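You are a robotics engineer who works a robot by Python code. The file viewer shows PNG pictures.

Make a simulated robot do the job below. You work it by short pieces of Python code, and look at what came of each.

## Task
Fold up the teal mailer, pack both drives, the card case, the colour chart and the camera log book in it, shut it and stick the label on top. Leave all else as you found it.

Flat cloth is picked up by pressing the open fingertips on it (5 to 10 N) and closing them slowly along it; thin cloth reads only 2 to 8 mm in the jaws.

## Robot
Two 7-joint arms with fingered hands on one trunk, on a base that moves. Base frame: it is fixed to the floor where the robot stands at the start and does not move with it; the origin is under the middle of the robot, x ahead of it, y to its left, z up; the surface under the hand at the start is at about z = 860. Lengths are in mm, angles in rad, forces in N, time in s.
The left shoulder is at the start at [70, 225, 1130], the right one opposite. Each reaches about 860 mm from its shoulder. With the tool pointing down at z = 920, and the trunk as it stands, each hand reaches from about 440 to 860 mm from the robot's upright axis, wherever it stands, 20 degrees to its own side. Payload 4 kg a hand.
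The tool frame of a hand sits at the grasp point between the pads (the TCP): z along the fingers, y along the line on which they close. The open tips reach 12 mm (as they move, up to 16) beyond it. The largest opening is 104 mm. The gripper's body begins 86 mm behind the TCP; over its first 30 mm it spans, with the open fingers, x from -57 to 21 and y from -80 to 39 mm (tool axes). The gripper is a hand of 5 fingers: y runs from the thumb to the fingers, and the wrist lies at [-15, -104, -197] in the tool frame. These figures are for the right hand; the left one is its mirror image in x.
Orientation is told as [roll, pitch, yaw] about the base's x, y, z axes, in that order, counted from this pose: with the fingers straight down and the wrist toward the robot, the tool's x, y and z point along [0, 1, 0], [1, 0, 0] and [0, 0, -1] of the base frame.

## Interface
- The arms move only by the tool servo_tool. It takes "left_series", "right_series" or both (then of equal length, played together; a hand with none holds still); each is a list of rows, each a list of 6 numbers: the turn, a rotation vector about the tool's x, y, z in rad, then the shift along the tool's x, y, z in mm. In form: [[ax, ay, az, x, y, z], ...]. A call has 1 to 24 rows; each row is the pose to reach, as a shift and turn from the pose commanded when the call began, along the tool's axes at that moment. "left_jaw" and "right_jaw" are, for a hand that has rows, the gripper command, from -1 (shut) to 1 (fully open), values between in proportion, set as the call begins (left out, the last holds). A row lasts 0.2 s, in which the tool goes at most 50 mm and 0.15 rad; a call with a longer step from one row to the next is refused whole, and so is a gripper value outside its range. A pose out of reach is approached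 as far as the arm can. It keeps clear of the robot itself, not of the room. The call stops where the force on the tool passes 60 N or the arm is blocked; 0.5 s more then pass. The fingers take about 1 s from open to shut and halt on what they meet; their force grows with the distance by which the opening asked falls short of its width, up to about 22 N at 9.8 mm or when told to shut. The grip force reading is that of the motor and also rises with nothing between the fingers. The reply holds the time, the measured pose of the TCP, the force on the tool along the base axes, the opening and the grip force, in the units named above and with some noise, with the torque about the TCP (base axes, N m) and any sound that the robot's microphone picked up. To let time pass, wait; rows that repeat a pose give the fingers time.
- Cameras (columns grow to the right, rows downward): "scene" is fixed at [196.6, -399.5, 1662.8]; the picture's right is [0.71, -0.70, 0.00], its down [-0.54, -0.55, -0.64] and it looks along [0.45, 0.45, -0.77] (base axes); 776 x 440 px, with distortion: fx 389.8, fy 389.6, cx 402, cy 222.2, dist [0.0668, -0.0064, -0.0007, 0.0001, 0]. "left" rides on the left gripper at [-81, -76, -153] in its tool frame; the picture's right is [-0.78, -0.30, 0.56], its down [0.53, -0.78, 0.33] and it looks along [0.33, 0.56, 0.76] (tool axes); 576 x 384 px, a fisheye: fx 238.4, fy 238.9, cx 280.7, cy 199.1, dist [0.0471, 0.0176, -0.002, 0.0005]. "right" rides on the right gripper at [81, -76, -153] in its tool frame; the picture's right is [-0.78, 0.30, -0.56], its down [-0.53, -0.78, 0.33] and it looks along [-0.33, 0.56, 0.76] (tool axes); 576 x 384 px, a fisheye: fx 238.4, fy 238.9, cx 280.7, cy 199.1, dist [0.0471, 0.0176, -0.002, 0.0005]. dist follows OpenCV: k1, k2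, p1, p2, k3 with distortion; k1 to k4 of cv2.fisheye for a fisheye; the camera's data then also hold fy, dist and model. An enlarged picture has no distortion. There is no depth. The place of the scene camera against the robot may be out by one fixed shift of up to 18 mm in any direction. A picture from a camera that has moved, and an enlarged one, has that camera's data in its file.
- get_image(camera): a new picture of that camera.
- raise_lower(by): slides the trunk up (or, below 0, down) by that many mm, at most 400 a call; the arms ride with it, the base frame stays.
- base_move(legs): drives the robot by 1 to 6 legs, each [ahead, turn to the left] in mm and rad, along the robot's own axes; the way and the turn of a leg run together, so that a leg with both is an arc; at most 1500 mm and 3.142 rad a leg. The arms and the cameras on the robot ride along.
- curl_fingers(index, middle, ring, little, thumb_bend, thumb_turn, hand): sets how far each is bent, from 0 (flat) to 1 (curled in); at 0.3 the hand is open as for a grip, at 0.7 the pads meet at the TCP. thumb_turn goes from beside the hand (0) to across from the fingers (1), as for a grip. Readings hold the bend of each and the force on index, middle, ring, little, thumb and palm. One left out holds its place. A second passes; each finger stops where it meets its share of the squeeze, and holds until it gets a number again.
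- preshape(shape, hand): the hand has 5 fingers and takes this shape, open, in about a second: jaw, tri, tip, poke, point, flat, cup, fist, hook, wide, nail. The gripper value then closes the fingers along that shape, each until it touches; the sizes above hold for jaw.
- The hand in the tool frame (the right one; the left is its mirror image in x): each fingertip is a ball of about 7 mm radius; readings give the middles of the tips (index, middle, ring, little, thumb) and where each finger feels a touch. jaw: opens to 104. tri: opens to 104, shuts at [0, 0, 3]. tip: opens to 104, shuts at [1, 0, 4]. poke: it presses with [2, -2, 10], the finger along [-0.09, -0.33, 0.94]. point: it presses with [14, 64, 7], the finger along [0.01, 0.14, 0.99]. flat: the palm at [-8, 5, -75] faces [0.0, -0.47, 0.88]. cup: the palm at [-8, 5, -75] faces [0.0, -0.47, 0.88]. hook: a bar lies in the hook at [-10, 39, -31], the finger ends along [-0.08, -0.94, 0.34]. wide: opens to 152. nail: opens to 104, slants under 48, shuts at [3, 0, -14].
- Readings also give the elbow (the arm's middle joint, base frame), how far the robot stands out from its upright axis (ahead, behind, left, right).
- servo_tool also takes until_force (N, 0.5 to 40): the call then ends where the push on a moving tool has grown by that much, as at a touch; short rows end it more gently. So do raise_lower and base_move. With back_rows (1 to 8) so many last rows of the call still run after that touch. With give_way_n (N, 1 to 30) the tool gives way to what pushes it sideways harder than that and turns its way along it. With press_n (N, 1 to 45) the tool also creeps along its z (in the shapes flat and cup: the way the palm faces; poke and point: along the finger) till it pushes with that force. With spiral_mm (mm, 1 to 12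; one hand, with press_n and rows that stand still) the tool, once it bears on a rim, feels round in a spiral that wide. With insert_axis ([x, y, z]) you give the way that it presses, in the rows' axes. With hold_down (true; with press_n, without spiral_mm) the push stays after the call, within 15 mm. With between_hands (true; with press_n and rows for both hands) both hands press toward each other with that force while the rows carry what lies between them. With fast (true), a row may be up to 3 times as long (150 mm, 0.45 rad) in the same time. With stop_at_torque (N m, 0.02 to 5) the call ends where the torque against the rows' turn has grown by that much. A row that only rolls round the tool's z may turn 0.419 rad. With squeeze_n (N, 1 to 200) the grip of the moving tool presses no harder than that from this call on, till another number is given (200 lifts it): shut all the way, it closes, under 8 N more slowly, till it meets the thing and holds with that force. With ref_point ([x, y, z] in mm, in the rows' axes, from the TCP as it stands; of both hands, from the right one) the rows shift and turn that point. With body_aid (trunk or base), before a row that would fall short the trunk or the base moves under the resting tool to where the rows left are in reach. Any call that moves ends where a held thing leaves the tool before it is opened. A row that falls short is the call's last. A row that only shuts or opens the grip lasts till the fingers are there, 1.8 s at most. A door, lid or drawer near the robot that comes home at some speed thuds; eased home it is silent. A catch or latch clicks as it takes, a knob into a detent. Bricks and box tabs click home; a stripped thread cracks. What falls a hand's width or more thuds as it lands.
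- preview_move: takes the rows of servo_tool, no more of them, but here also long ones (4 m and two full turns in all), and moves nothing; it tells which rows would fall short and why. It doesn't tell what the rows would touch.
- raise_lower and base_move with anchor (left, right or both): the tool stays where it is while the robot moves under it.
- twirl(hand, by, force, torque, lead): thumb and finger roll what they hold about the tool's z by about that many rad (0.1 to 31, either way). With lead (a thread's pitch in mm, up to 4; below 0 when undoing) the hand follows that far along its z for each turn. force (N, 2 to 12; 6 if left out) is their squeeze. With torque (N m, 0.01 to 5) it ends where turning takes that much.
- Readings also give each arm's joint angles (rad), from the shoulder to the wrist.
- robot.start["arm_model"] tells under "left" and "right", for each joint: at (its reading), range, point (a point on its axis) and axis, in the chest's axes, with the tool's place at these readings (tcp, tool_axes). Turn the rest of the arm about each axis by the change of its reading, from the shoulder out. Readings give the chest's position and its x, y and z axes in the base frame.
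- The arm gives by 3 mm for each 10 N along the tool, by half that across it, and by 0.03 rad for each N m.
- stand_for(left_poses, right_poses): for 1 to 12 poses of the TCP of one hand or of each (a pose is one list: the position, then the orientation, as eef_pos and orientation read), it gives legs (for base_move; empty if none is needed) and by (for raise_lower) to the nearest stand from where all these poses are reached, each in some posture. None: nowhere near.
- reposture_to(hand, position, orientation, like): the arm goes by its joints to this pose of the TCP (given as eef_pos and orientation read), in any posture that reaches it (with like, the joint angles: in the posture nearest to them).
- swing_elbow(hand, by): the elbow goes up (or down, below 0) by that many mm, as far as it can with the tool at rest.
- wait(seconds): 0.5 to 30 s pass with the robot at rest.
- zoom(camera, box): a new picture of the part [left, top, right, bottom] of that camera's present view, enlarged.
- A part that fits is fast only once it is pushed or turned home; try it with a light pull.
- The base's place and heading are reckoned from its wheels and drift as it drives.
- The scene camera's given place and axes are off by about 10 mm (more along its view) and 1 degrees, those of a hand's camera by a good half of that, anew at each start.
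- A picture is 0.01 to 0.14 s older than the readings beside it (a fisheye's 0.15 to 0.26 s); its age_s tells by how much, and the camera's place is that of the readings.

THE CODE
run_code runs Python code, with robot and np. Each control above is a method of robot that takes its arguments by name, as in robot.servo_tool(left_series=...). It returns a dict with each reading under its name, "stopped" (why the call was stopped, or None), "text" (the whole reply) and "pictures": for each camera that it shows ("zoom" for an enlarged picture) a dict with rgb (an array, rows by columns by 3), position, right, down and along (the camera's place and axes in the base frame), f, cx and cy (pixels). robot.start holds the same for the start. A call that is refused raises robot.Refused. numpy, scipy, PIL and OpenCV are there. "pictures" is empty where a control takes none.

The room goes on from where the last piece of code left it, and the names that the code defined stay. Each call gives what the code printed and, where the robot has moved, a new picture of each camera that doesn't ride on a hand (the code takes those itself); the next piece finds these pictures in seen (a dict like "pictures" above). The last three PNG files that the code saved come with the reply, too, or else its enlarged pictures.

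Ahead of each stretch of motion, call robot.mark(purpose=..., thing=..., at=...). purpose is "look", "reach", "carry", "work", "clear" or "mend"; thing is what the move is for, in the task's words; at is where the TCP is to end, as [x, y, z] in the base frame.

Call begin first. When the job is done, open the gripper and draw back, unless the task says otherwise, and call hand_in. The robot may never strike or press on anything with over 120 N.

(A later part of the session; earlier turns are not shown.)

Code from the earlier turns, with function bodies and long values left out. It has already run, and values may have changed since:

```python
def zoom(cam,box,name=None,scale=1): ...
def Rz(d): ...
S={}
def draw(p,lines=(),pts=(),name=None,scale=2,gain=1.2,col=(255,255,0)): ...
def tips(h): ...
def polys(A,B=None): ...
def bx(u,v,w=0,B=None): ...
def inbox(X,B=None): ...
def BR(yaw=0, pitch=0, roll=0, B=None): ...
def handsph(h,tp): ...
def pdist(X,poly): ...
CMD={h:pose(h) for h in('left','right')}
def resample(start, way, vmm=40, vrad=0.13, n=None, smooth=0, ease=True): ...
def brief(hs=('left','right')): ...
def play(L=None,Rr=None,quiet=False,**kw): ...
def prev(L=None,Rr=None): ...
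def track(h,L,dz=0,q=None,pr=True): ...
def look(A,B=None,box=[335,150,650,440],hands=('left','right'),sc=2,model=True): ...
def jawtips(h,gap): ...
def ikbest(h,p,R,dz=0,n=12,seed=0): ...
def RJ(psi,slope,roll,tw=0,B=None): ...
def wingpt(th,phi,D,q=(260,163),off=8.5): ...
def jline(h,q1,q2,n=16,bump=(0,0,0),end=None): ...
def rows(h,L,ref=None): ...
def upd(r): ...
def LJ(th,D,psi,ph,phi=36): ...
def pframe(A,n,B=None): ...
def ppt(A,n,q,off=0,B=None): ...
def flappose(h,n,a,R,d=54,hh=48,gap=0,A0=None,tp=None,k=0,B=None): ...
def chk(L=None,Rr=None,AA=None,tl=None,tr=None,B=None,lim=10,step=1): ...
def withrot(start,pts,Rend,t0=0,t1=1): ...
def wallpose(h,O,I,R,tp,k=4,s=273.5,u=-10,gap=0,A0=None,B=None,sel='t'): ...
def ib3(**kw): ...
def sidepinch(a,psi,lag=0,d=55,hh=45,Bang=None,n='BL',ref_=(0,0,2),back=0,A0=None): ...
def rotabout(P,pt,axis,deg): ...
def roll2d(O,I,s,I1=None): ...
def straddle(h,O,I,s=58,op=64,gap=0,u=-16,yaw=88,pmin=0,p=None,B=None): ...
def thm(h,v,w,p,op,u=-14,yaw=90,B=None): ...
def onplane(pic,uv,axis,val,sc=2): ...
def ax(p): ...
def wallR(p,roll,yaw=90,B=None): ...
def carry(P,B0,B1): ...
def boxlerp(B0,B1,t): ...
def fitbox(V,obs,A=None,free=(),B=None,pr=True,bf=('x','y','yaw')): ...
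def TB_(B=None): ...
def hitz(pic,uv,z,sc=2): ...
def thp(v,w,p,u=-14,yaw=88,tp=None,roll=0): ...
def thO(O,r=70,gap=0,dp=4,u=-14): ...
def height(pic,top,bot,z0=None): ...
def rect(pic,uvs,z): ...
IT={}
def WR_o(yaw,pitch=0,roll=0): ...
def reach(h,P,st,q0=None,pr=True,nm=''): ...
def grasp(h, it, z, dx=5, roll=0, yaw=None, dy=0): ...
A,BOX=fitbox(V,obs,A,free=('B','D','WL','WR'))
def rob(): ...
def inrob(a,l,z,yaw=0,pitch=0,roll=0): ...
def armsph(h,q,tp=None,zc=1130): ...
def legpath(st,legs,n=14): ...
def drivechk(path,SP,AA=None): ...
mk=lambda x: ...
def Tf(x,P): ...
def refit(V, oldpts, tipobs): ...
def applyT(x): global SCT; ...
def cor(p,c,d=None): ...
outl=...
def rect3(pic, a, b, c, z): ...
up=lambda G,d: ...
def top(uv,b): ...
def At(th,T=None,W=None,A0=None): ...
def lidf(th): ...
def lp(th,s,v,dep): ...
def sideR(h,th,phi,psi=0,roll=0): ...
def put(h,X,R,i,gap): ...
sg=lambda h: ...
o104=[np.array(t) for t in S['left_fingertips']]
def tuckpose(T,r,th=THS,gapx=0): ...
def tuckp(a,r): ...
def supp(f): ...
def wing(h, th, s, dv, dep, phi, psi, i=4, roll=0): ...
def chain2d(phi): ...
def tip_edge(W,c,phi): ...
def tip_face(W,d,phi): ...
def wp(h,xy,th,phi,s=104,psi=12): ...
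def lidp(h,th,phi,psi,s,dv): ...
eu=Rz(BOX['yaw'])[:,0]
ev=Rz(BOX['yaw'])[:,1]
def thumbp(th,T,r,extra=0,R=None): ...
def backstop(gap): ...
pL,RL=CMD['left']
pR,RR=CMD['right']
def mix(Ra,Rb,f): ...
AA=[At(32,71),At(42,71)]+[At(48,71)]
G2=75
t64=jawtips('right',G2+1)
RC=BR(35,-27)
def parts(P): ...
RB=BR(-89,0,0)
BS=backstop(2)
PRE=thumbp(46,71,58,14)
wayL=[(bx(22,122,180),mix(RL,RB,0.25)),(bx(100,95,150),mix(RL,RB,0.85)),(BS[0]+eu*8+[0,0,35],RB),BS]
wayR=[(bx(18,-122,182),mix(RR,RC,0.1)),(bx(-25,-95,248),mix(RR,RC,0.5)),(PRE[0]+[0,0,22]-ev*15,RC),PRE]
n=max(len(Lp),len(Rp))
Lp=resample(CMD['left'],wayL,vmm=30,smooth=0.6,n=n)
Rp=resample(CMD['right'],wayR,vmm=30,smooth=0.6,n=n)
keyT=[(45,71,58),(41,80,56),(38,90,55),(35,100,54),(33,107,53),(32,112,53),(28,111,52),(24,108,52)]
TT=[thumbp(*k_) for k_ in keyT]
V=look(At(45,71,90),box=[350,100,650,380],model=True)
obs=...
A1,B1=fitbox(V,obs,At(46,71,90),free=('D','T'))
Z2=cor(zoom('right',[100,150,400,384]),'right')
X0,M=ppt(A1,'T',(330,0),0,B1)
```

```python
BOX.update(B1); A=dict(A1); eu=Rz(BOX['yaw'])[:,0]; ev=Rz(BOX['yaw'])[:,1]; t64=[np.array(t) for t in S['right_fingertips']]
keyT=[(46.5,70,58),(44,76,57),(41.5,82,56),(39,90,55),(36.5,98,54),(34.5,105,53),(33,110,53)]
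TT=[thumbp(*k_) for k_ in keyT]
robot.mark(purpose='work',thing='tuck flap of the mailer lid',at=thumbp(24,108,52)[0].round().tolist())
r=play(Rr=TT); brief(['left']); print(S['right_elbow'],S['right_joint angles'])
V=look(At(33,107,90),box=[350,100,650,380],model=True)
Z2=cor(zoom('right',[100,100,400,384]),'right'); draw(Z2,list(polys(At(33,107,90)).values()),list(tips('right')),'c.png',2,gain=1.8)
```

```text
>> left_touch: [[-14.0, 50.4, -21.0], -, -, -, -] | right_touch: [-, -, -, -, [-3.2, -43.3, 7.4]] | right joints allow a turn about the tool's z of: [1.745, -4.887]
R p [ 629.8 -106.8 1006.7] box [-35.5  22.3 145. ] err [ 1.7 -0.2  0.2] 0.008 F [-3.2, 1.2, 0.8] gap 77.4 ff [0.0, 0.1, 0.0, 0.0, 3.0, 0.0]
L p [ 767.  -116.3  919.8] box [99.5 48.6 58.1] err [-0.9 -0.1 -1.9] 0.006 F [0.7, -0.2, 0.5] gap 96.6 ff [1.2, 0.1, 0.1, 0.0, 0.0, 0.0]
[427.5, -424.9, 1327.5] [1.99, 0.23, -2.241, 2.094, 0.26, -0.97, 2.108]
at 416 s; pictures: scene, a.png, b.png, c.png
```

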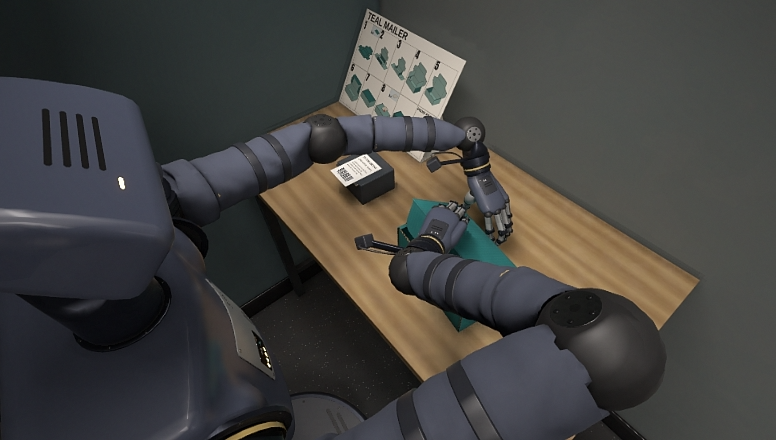

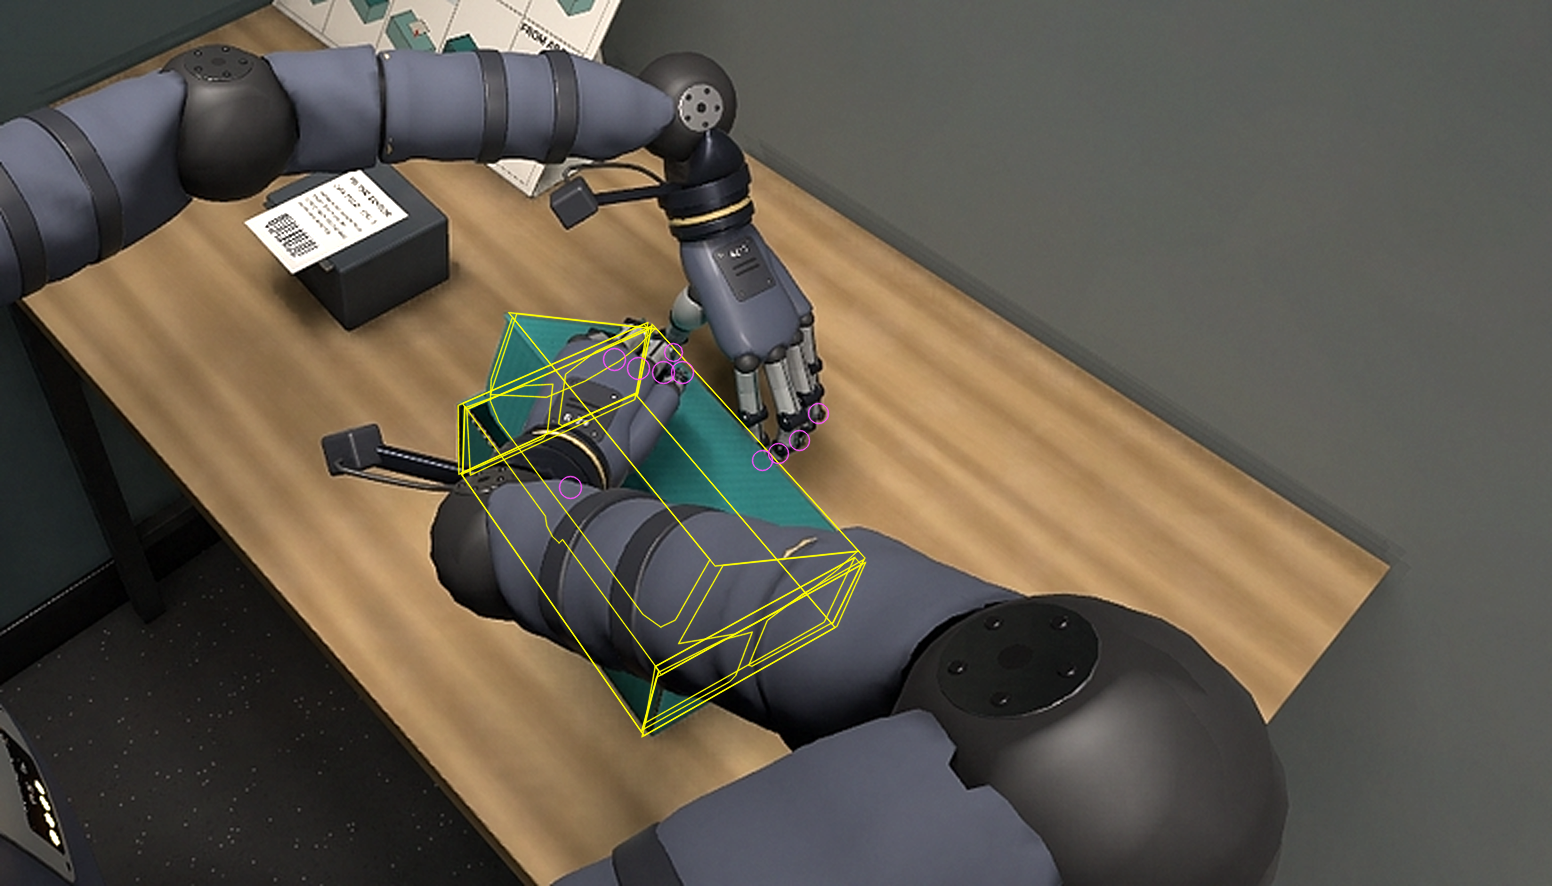

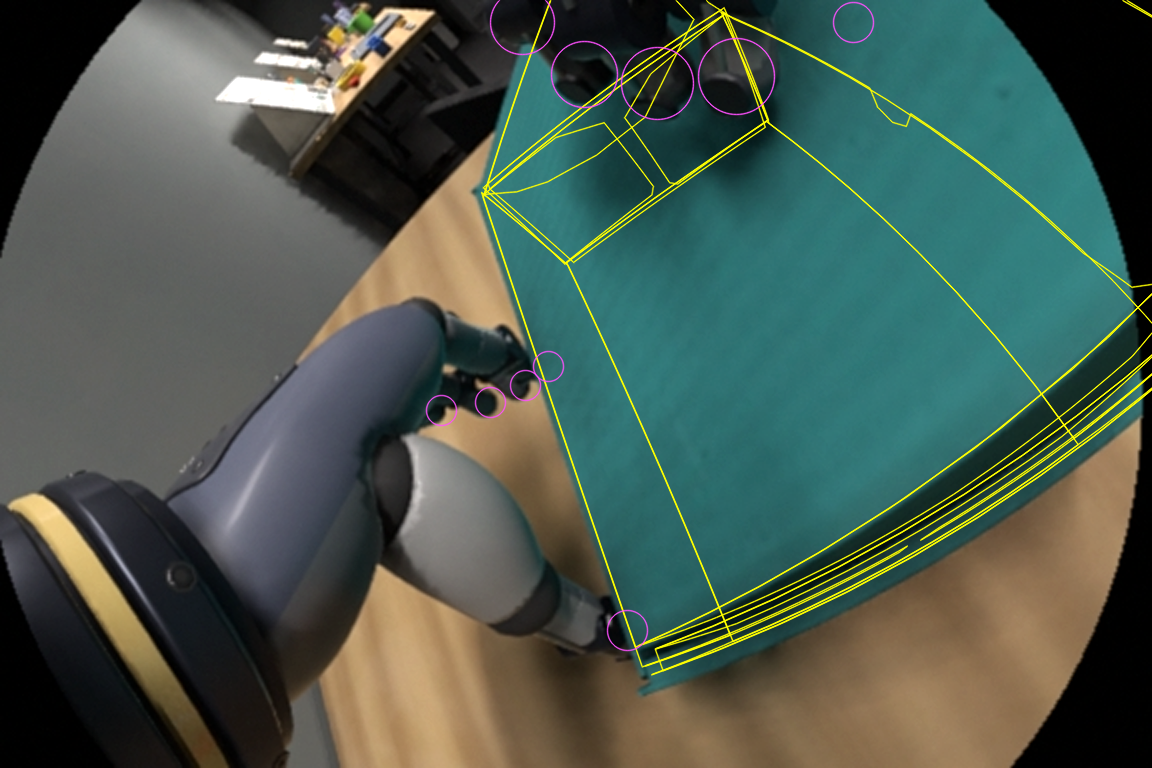

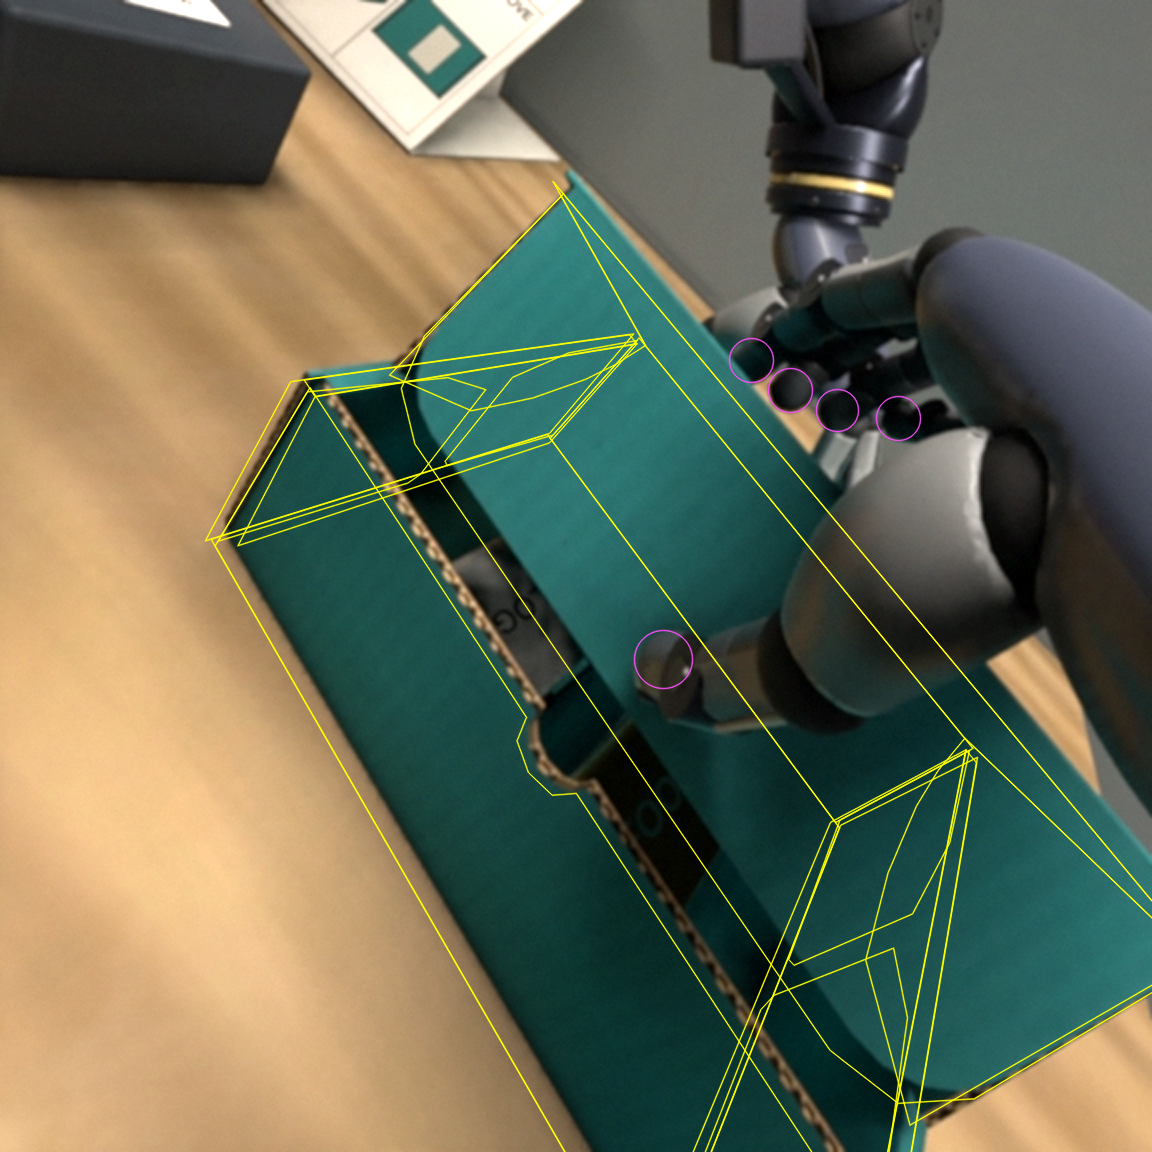

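```python
V['z']=Z2
obs=[('z',(328,385),'F',(-168,123)),('z',(545,706),'F',(-168,11)),('z',(595,781),'F',(-168,-11)),('z',(222,532),'base',(-84.7,127)),('z',(570,180),'D',(330,117)),('z',(420,405),'T',(403.5,105.5)),('z',(915,1085),'T',(403.5,-105.5)),('z',(452,457),'T',(410,85)),
('scene',(645,737),'base',(-84.7,-127)),('scene',(505,313),'D',(330,117)),('scene',(489,390),'T',(403.5,105.5)),('left',(639,691),'OL',(84.7,211)),('left',(473,191),'OR',(84.7,-211))]
A1,B1=fitbox(V,obs,At(33,107,90),free=('D','T')); print(180-A1['B']-A1['D'])
for v_ in(90,-90): print(inbox(ppt(A1,'T',(410,v_),0,B1)[0],B1).round(1))
X0,M=ppt(A1,'T',(330,0),0,B1); print(((tips('right')-X0)@M).round(1)[4], inbox(tips('right')[4],B1).round(1))
X0,M=ppt(A1,'D',(168,0),0,B1); print(((tips('right')-X0)@M).round(1)[:3].tolist())
```

```text
{'x': 662.8, 'y': -139.1, 'yaw': -14.8, 'z': 861.7, 'roll': 0.0} {'F': 91.5, 'B': 87.5, 'D': 59.2, 'WL': 90.0, 'BL': 90.0, 'BR': 90.0, 'FR': 90.0, 'OR': 90.0, 'IR': 180.0, 'WR': 90.0, 'FL': 90.0, 'OL': 90.0, 'IL': 180.0, 'T': 107.5} [0.8 1.1 1.2 1.3 1.1 5.7 1.9 3.1 3.3 7.  7.6 3.5 2.1]
33.303134764158344
[-69.2  88.4  95.1]
[-69.2 -88.4  95.1]
[ 54.4   1.2 -11. ] [-73.3   1.2 121.4]
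[[122.1, 51.0, -13.5], [113.7, 37.0, -18.3], [108.2, 22.9, -26.8]]
at 416 s; pictures: none, as the robot has not moved
```

```python
BOX.update(B1); A=dict(A1); eu=Rz(BOX['yaw'])[:,0]; ev=Rz(BOX['yaw'])[:,1]
pR,RR=CMD['right']; base=thumbp(33.3,107.5,54.4)[0]
TT=[(pR+thumbp(*k_)[0]-base,RR) for k_ in((30.3,107,54.2),(27.3,106,54),(24.5,104.5,54))]
X0,M=ppt(At(24.5),'D',(168,0)); ix=(TT[-1][0]+RR@t64[0]-X0)@M; print(ix.round(1),inbox(TT[-1][0]+RR@t64[4]).round(1))
def idxp(th,pitch,s=None):
    R=BR(35,pitch); return (lp(th,s or ix[0],ix[1],-9.5)-R@t64[0],R)
TI=[idxp(*k_) for k_ in((21.5,-22),(17.5,-17),(13,-13),(8.5,-11),(5,-10))]
chk(Rr=TT+TI,AA=[At(a,b,90) for a,b in((30,107),(27,106),(24.5,104),(21.5,99),(17.5,97),(13,95),(8.5,92),(5,90))],tr=t64,lim=7)
r=play(Rr=TT+TI[:2]); brief(['left'])
V=look(At(18,97,90),box=[350,100,650,380],model=False)
Z2=cor(zoom('right',[100,100,400,384]),'right'); draw(Z2,[],[],'c.png',2,gain=1.8)
```

```text
[116.6  50.6  -7.6] [-80.2   0.7  98.3]
0 [('R', [-44.0, 23.0, 137.0], {'D': ('iT', 4), 'T': ('tT', 3)})]
1 [('R', [-46.0, 23.0, 129.0], {'D': ('iT', 2), 'T': ('tT', 3)})]
2 [('R', [-48.0, 23.0, 122.0], {'D': ('iT', 0), 'T': ('tT', 2)})]
3 [('R', [-51.0, 22.0, 122.0], {'D': ('iT', 1), 'T': ('tT', 4)})]
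4 [('R', [-56.0, 21.0, 118.0], {'D': ('iT', 1)})]
5 [('R', [-59.0, 21.0, 112.0], {'D': ('iT', 1)})]
6 [('R', [-62.0, 21.0, 105.0], {'D': ('iT', 1)})]
7 [('R', [-63.0, 21.0, 99.0], {'D': ('iT', 1)})]
  >> left_touch: [[-14.6, 50.3, -21.6], -, -, -, -] | right_touch: [[7.0, 42.7, 8.0], -, -, -, -] | right joints allow a turn about the tool's z of: [1.92, -3.491]
R p [ 616.8 -104.9  979.8] box [-53.2  21.4 118.1] err [ 2.4 -0.3  0.1] 0.004 F [1.2, 0.9, 3.5] gap 76.5 ff [3.1, 0.0, 0.1, 0.0, 0.0, 0.0]
L p [ 767.4 -116.6  919.4] box [95.5 48.4 57.7] err [-0.5 -0.4 -2.3] 0.008 F [0.7, -0.4, 0.4] gap 96.7 ff [0.7, 0.2, 0.0, 0.0, 0.0, 0.0]
at 425 s; pictures: scene, a.png, b.png, c.png
```

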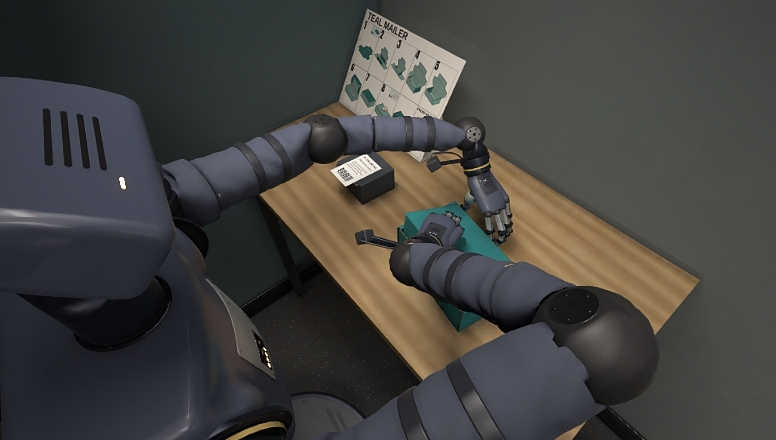

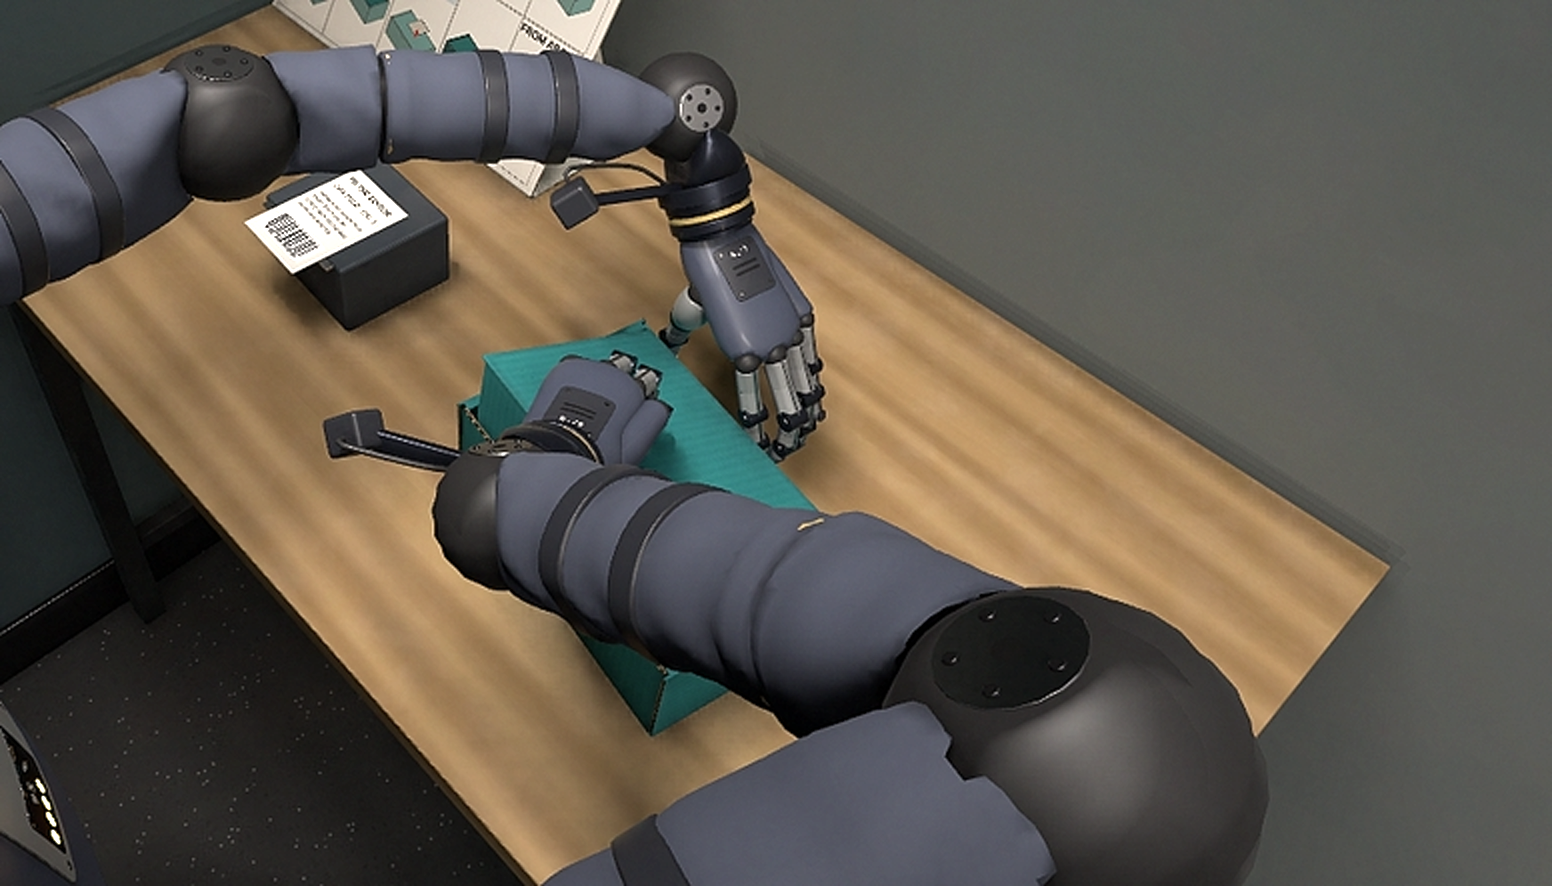

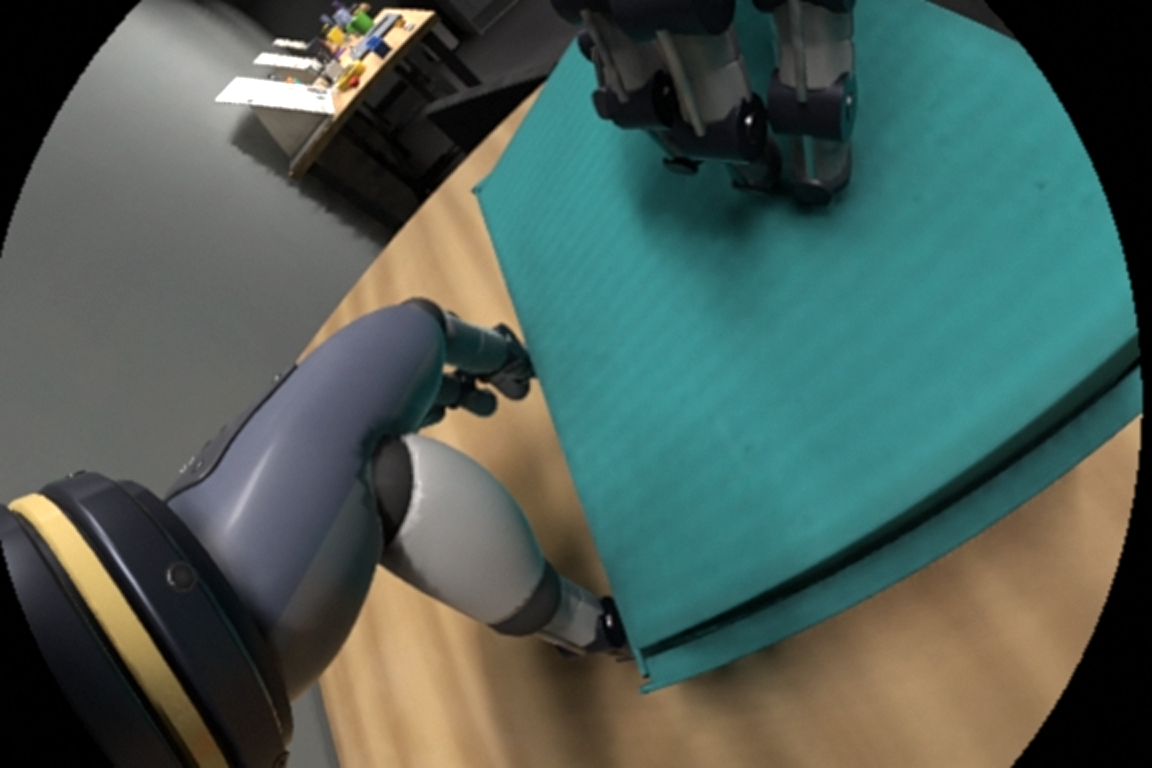

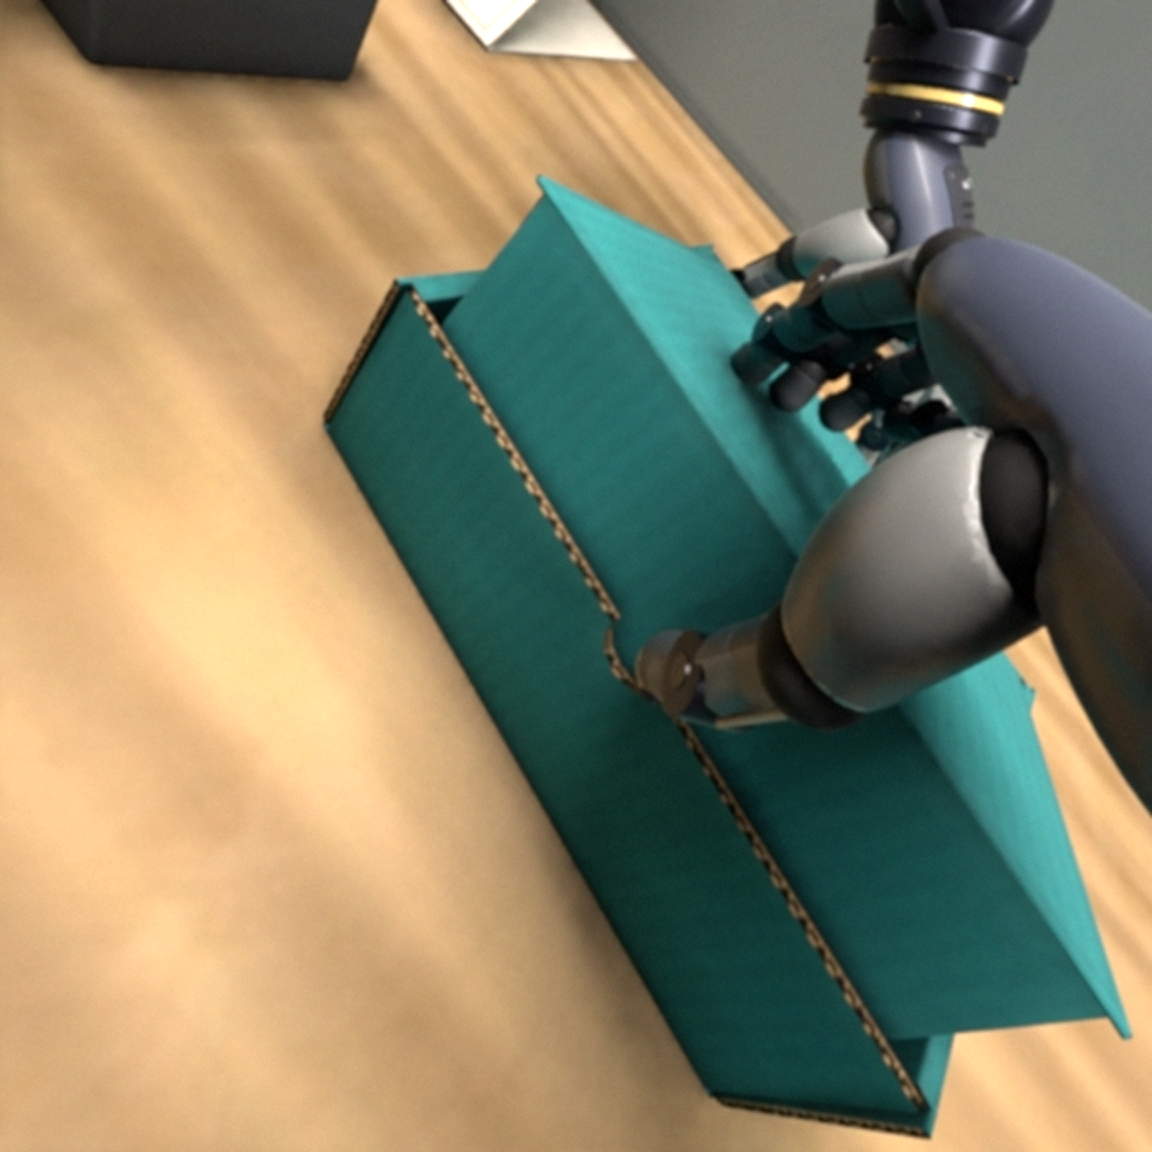

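```python
robot.mark(purpose='work',thing='mailer lid',at=idxp(-1,-10)[0].round().tolist())
r=play(Rr=TI[2:])
r=play(Rr=[idxp(t_,-10) for t_ in(3,1,-1,-3,-5)],until_force=7); brief(['left'])
print(inbox(tips('right')).round(1) if False else [inbox(t).round(1).tolist() for t in tips('right')])
V=look(At(0,88,90),box=[350,100,650,380],model=False)
Z2=cor(zoom('right',[100,100,400,384]),'right'); draw(Z2,[],[],'c.png',2,gain=1.8)
```

```text
>> left_touch: [[-15.2, 49.0, -22.9], -, -, -, -] | right_touch: [[8.9, 44.4, 10.7], [-7.0, 46.4, 11.6], -, -, -] | right joints allow a turn about the tool's z of: [1.92, -2.793]
R p [ 609.3 -104.8  961.5] box [-60.4  19.6  99.8] err [ 2.4 -1.7  0.9] 0.004 F [1.4, -0.6, 3.2] gap 75.3 ff [1.2, 1.3, 0.0, 0.1, 0.0, 0.0]
  >> left_touch: [[-15.1, 48.0, -20.4], -, -, -, -] | right_touch: [-, [-12.8, 44.0, 12.5], -, -, -] | right joints allow a turn about the tool's z of: [1.92, -2.793] | stopped in row 5 (right hand): the force on the tool changed by as much as was asked; the commanded pose now lies on the row's line, as far along as the tool got
STOPPED: stopped in row 5 (right hand): the force on the tool changed by as much as was asked; the commanded pose now lies on the row's line, as far along as the tool got
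R p [ 608.1 -102.2  946.7] box [-62.3  21.8  85. ] err [0. 0. 0.] 0.0 F [0.9, -0.8, 3.3] gap 75.1 ff [0.0, 4.3, 0.0, 0.1, 0.0, 0.0]
L p [ 767.  -116.8  919.6] box [95.1 48.1 57.9] err [-0.9 -0.6 -2.1] 0.009 F [1.5, -0.8, -0.8] gap 95.9 ff [1.1, 0.0, 0.0, 0.0, 0.0, 0.0]
[[-28.9, 52.1, 89.3], [-18.9, 37.8, 89.2], [-9.5, 24.0, 93.3], [-3.6, 11.6, 107.4], [-97.4, -4.2, 74.3]]
at 434 s; pictures: scene, a.png, b.png, c.png
```

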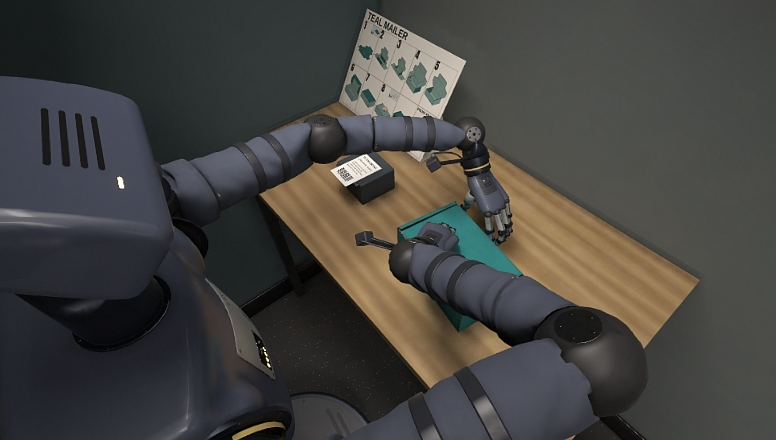

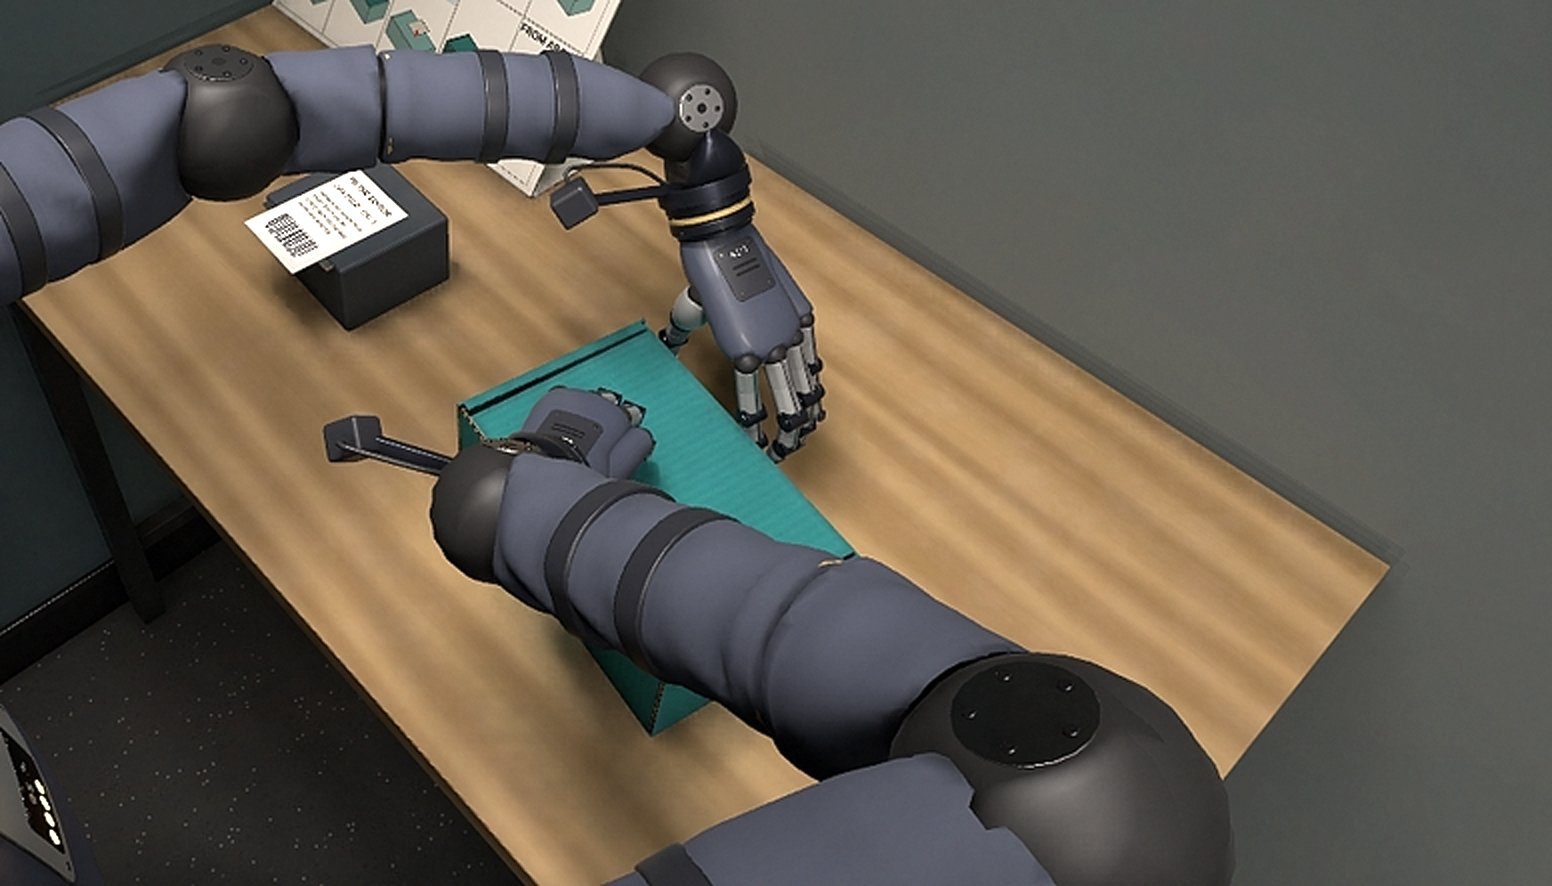

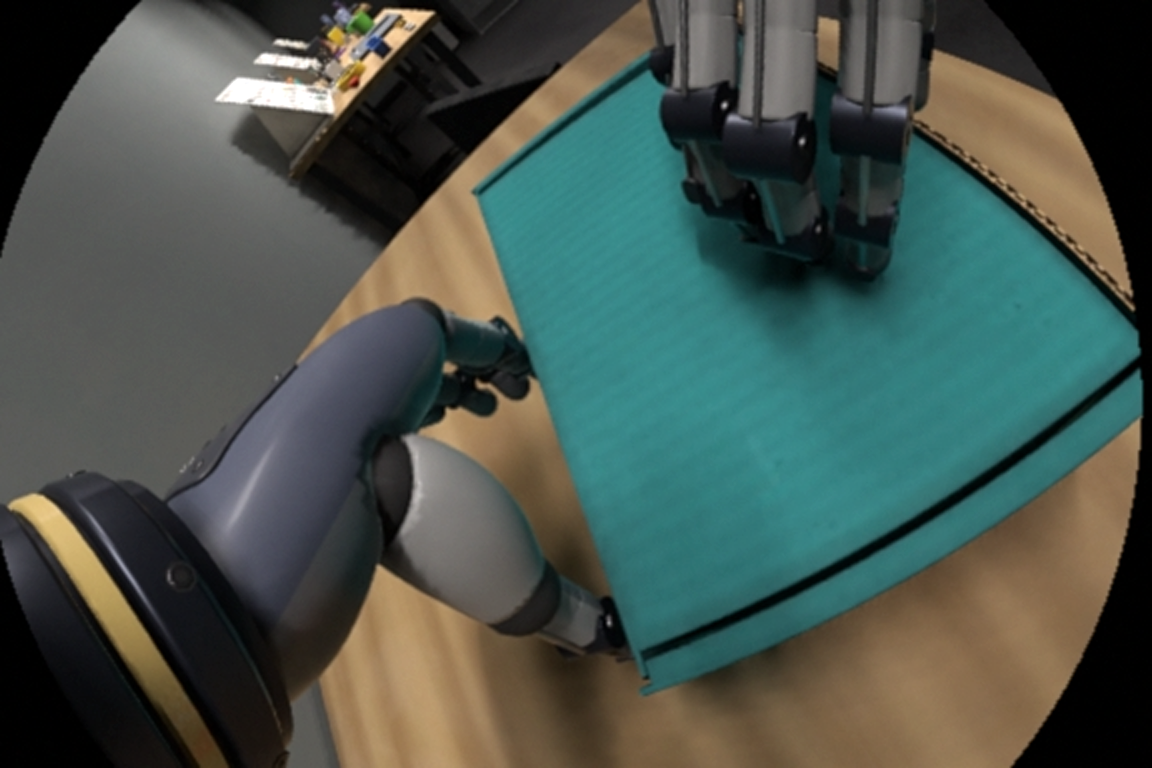

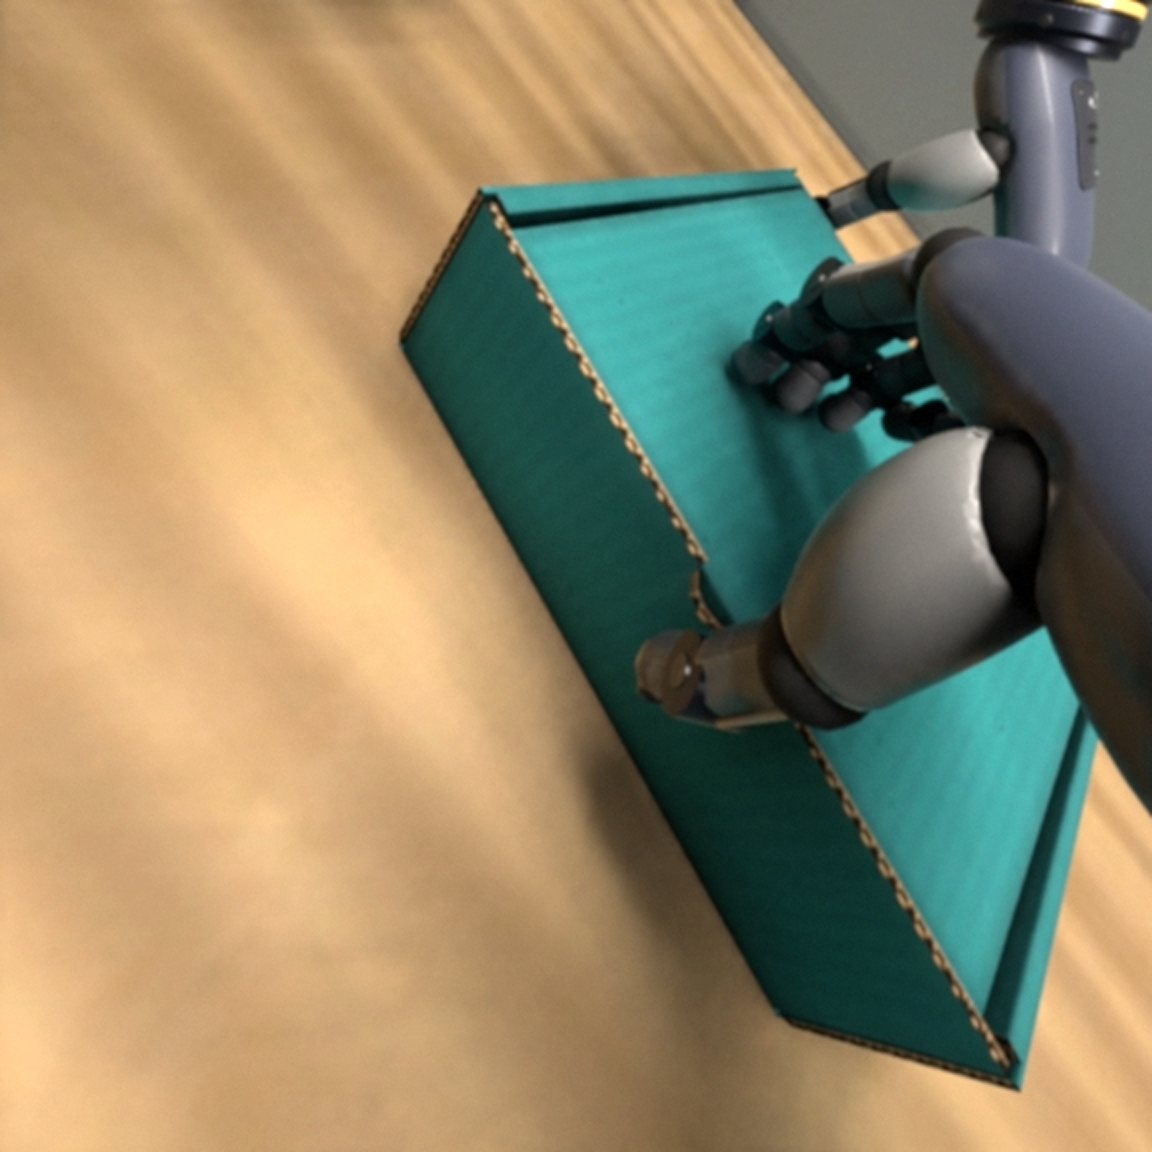

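```python
sc=V['scene']
LB=rect(sc,((358,167),(408,215),(293,272),(245,221)),932); print(LB,IT['label'])
LYAW=LB['ax']-180; eL=Rz(LYAW)[:,0]; fL=Rz(LYAW)[:,1]
front=LB['c']-eL*LB['L']/2; print(front)
RLb=WR_o(LYAW,-66)
GLab=(front+eL*9-fL*2.5,RLb)
t30=jawtips('left',36)
PREL=(GLab[0]-eL*42+[0,0,4],RLb)
pL,RL=CMD['left']; pR,RR=CMD['right']
wayL=[(pL+eu*10+[0,0,75],RL),(np.array([690,20,1035.]),mix(RL,RLb,0.3)),(np.array([570,190,985.]),mix(RL,RLb,0.85)),PREL]
RW=(bx(25,-105,150),BR(82))
Lp=resample(CMD['left'],wayL,vmm=42,vrad=0.13,smooth=0.7); n=len(Lp)
Rp=resample(CMD['right'],[(pR+[0,0,45],RR),RW],vmm=30,smooth=0.6); print(n,len(Rp)); Rp=Rp+[Rp[-1]]*(n-len(Rp))
A=At(-1,88,90)
chk(L=Lp+[GLab],Rr=Rp,tl=t30,tr=t64,lim=12); chk(L=Lp[:5],tl=o104,lim=5)
print(prev(Lp+[GLab],Rp+[RW])[:300]); q=track('left',Lp[::3]+[GLab]); q=track('right',Rp[:10:3])
```

```text
{'c': array([681.6, 235.1, 932. ]), 'L': np.float64(114.1), 'W': np.float64(76.9), 'ax': np.float64(172.5), 'skew': np.float64(-0.8)} {'c': array([680.8, 234. , 931.9]), 'L': np.float64(115.1), 'W': np.float64(77.0), 'ax': np.float64(172.55833609516586), 'skew': np.float64(-1.1)}
[625.04 242.55 932.  ]
18 9
0 [('L', [98.0, 49.0, 80.0], {'B': ('i7', -1), 'D': ('i7', -1)})]
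18 [('L', [-124.0, 358.0, 70.0], {'printer': ('mT', 16), 'label': ('mT', 14)})]
0 [('L', [98.0, 49.0, 80.0], {'B': ('iT', 0), 'D': ('i7', 1)})]
every row is in reach
left fingertips at the last pose, as now bent (base frame): [[660.0, 229.0, 984.0], [662.0, 245.0, 985.0], [662.0, 263.0, 986.0], [646.0, 280.0, 992.0], [611.0, 242.0, 878.0]]
right fingertips at the last pose, as now bent (base frame): [[671.0, -204.0, 1006.0], [687.0, -211.0,
  q [ 1.42  0.29 -1.46  0.73 -1.09  1.3   1.84] e 0 0.00 margin 0.69 elbow [ 389.  299. 1161.] wrist [ 677.  185. 1139.]
  q [ 1.49  0.66 -1.46  1.29 -1.1   1.08  2.12] e 0 0.00 margin 0.88 elbow [ 342.  412. 1186.] wrist [ 605.  248. 1197.]
  q [ 1.31  1.17 -1.32  1.87 -1.26  0.68  2.38] e 0 0.00 margin 0.62 elbow [ 213.  521. 1174.] wrist [ 465.  341. 1184.]
  q [ 0.81  1.54 -1.1   2.19 -1.52  0.12  2.62] e 0 0.00 margin 0.33 elbow [  97.  554. 1193.] wrist [ 347.  384. 1123.]
  q [ 0.43  1.76 -1.19  2.32 -1.41 -0.65  2.46] e 0 0.00 margin 0.19 elbow [  59.  553. 1249.] wrist [ 246.  400. 1054.]
  q [ 0.12  1.67 -1.24  2.24 -1.47 -1.27  2.5 ] e 0 0.00 margin 0.27 elbow [  75.  555. 1220.] wrist [187. 403. 974.]
  q [-0.01  1.44 -1.    2.   -1.41 -1.28  2.56] e 0 0.00 margin 0.45 elbow [  80.  550. 1148.] wrist [233. 410. 917.]
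  q [ 1.23  0.37 -1.45  2.    0.55 -1.29  1.12] e 0 0.00 margin 0.52 elbow [ 368. -326. 1105.] wrist [ 381.  -17. 1136.]
  q [ 1.26  0.51 -1.3   1.94  0.91 -1.14  0.64] e 0 0.00 margin 0.57 elbow [ 355. -369. 1122.] wrist [ 434.  -74. 1180.]
  q [ 1.25  0.58 -1.15  1.68  1.41 -1.15 -0.16] e 0 0.00 margin 0.83 elbow [ 344. -390. 1124.] wrist [ 519. -144. 1200.]
  q [ 1.26  0.55 -1.09  1.5   1.59 -1.29 -0.51] e 0 0.00 margin 0.72 elbow [ 349. -382. 1126.] wrist [ 563. -172. 1209.]
at 436 s; pictures: scene
```

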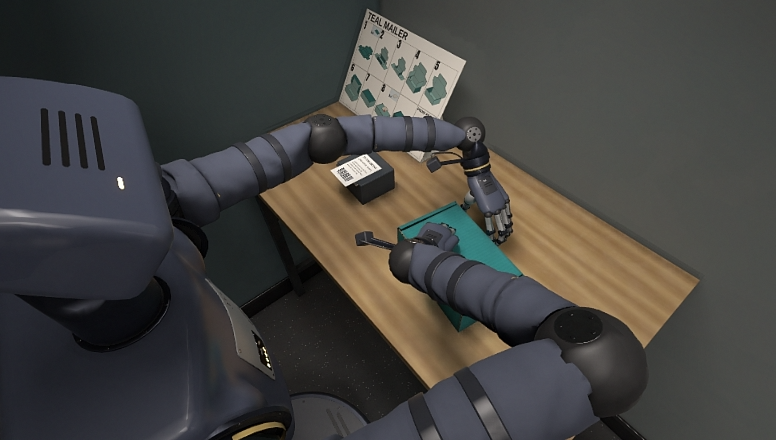

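```python
wayL=[(pL+eu*14+[0,0,12],RL),(pL+eu*10+[0,0,78],RL)]+wayL[1:]
Lp=resample(CMD['left'],wayL,vmm=42,vrad=0.13,smooth=0.5); Lp=[(pL+eu*7+[0,0,3],RL)]+Lp; n=len(Lp)
Rp=resample(CMD['right'],[(pR+[0,0,45],RR),RW],vmm=30,smooth=0.6); Rp=[(pR+[0,0,6],RR)]+Rp; Rp=Rp+[Rp[-1]]*(n-len(Rp))
chk(L=Lp,Rr=Rp,tl=t30,tr=jawtips('right',30),lim=6)
robot.mark(purpose='clear',thing='mailer lid',at=RW[0].round().tolist())
r=play(L=Lp[:3],Rr=Rp[:3],quiet=True)
robot.mark(purpose='reach',thing='label',at=GLab[0].round().tolist())
r=play(L=Lp[3:],Rr=Rp[3:],left_jaw=36/52-1,right_jaw=28/52-1); print(S['left_elbow'],S['left_joint angles'],S['right_elbow'],S['right_joint angles'])
V=look(A,box=[300,100,600,380],model=False)
draw(V['left'],[outl(LB)],list(tips('left')),'b.png',2)
```

```text
0 [('L', [103.0, 49.0, 63.0], {'B': ('i6', 3), 'D': ('i5', 3)}), ('R', [-62.0, 22.0, 91.0], {'F': ('tT', -6), 'D': ('tT', -1), 'T': ('tT', -1)})]
1 [('L', [104.0, 49.0, 76.0], {'B': ('i7', 4), 'D': ('i7', 4)}), ('R', [-62.0, 22.0, 100.0], {'F': ('tT', 1), 'D': ('tT', 5), 'T': ('tT', 5)})]
  >> left joints allow a turn about the tool's z of: [0.175, -0.698] | right joints allow a turn about the tool's z of: [2.094, -0.873]
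  >> left joints allow a turn about the tool's z of: [4.363, -1.745] | right joints allow a turn about the tool's z of: [0.524, -2.094]
L p [592.8 243.2 937.1] box [-165.1  351.9   75.4] err [ 0.8 -1.2  1.1] 0.003 F [0.7, -0.5, 0.3] gap 36.3 ff [0.1, 0.0, 0.1, 0.0, 0.0, 0.0]
R p [ 659.5 -250.6 1010. ] box [  25.3 -108.6  148.3] err [-0.7 -3.6 -1.7] 0.01 F [-0.1, 0.5, 0.5] gap 27.9 ff [0.0, 0.0, 0.1, 0.0, 0.0, 0.1]
[82.1, 176.5, 908.7] [-0.494, 0.021, 0.632, 2.077, -0.981, 0.494, 1.365] [384.4, -525.4, 1263.4] [1.789, 0.586, -1.899, 1.492, 2.173, -0.848, -0.686]
at 444 s; pictures: scene, a.png, c.png, b.png
```

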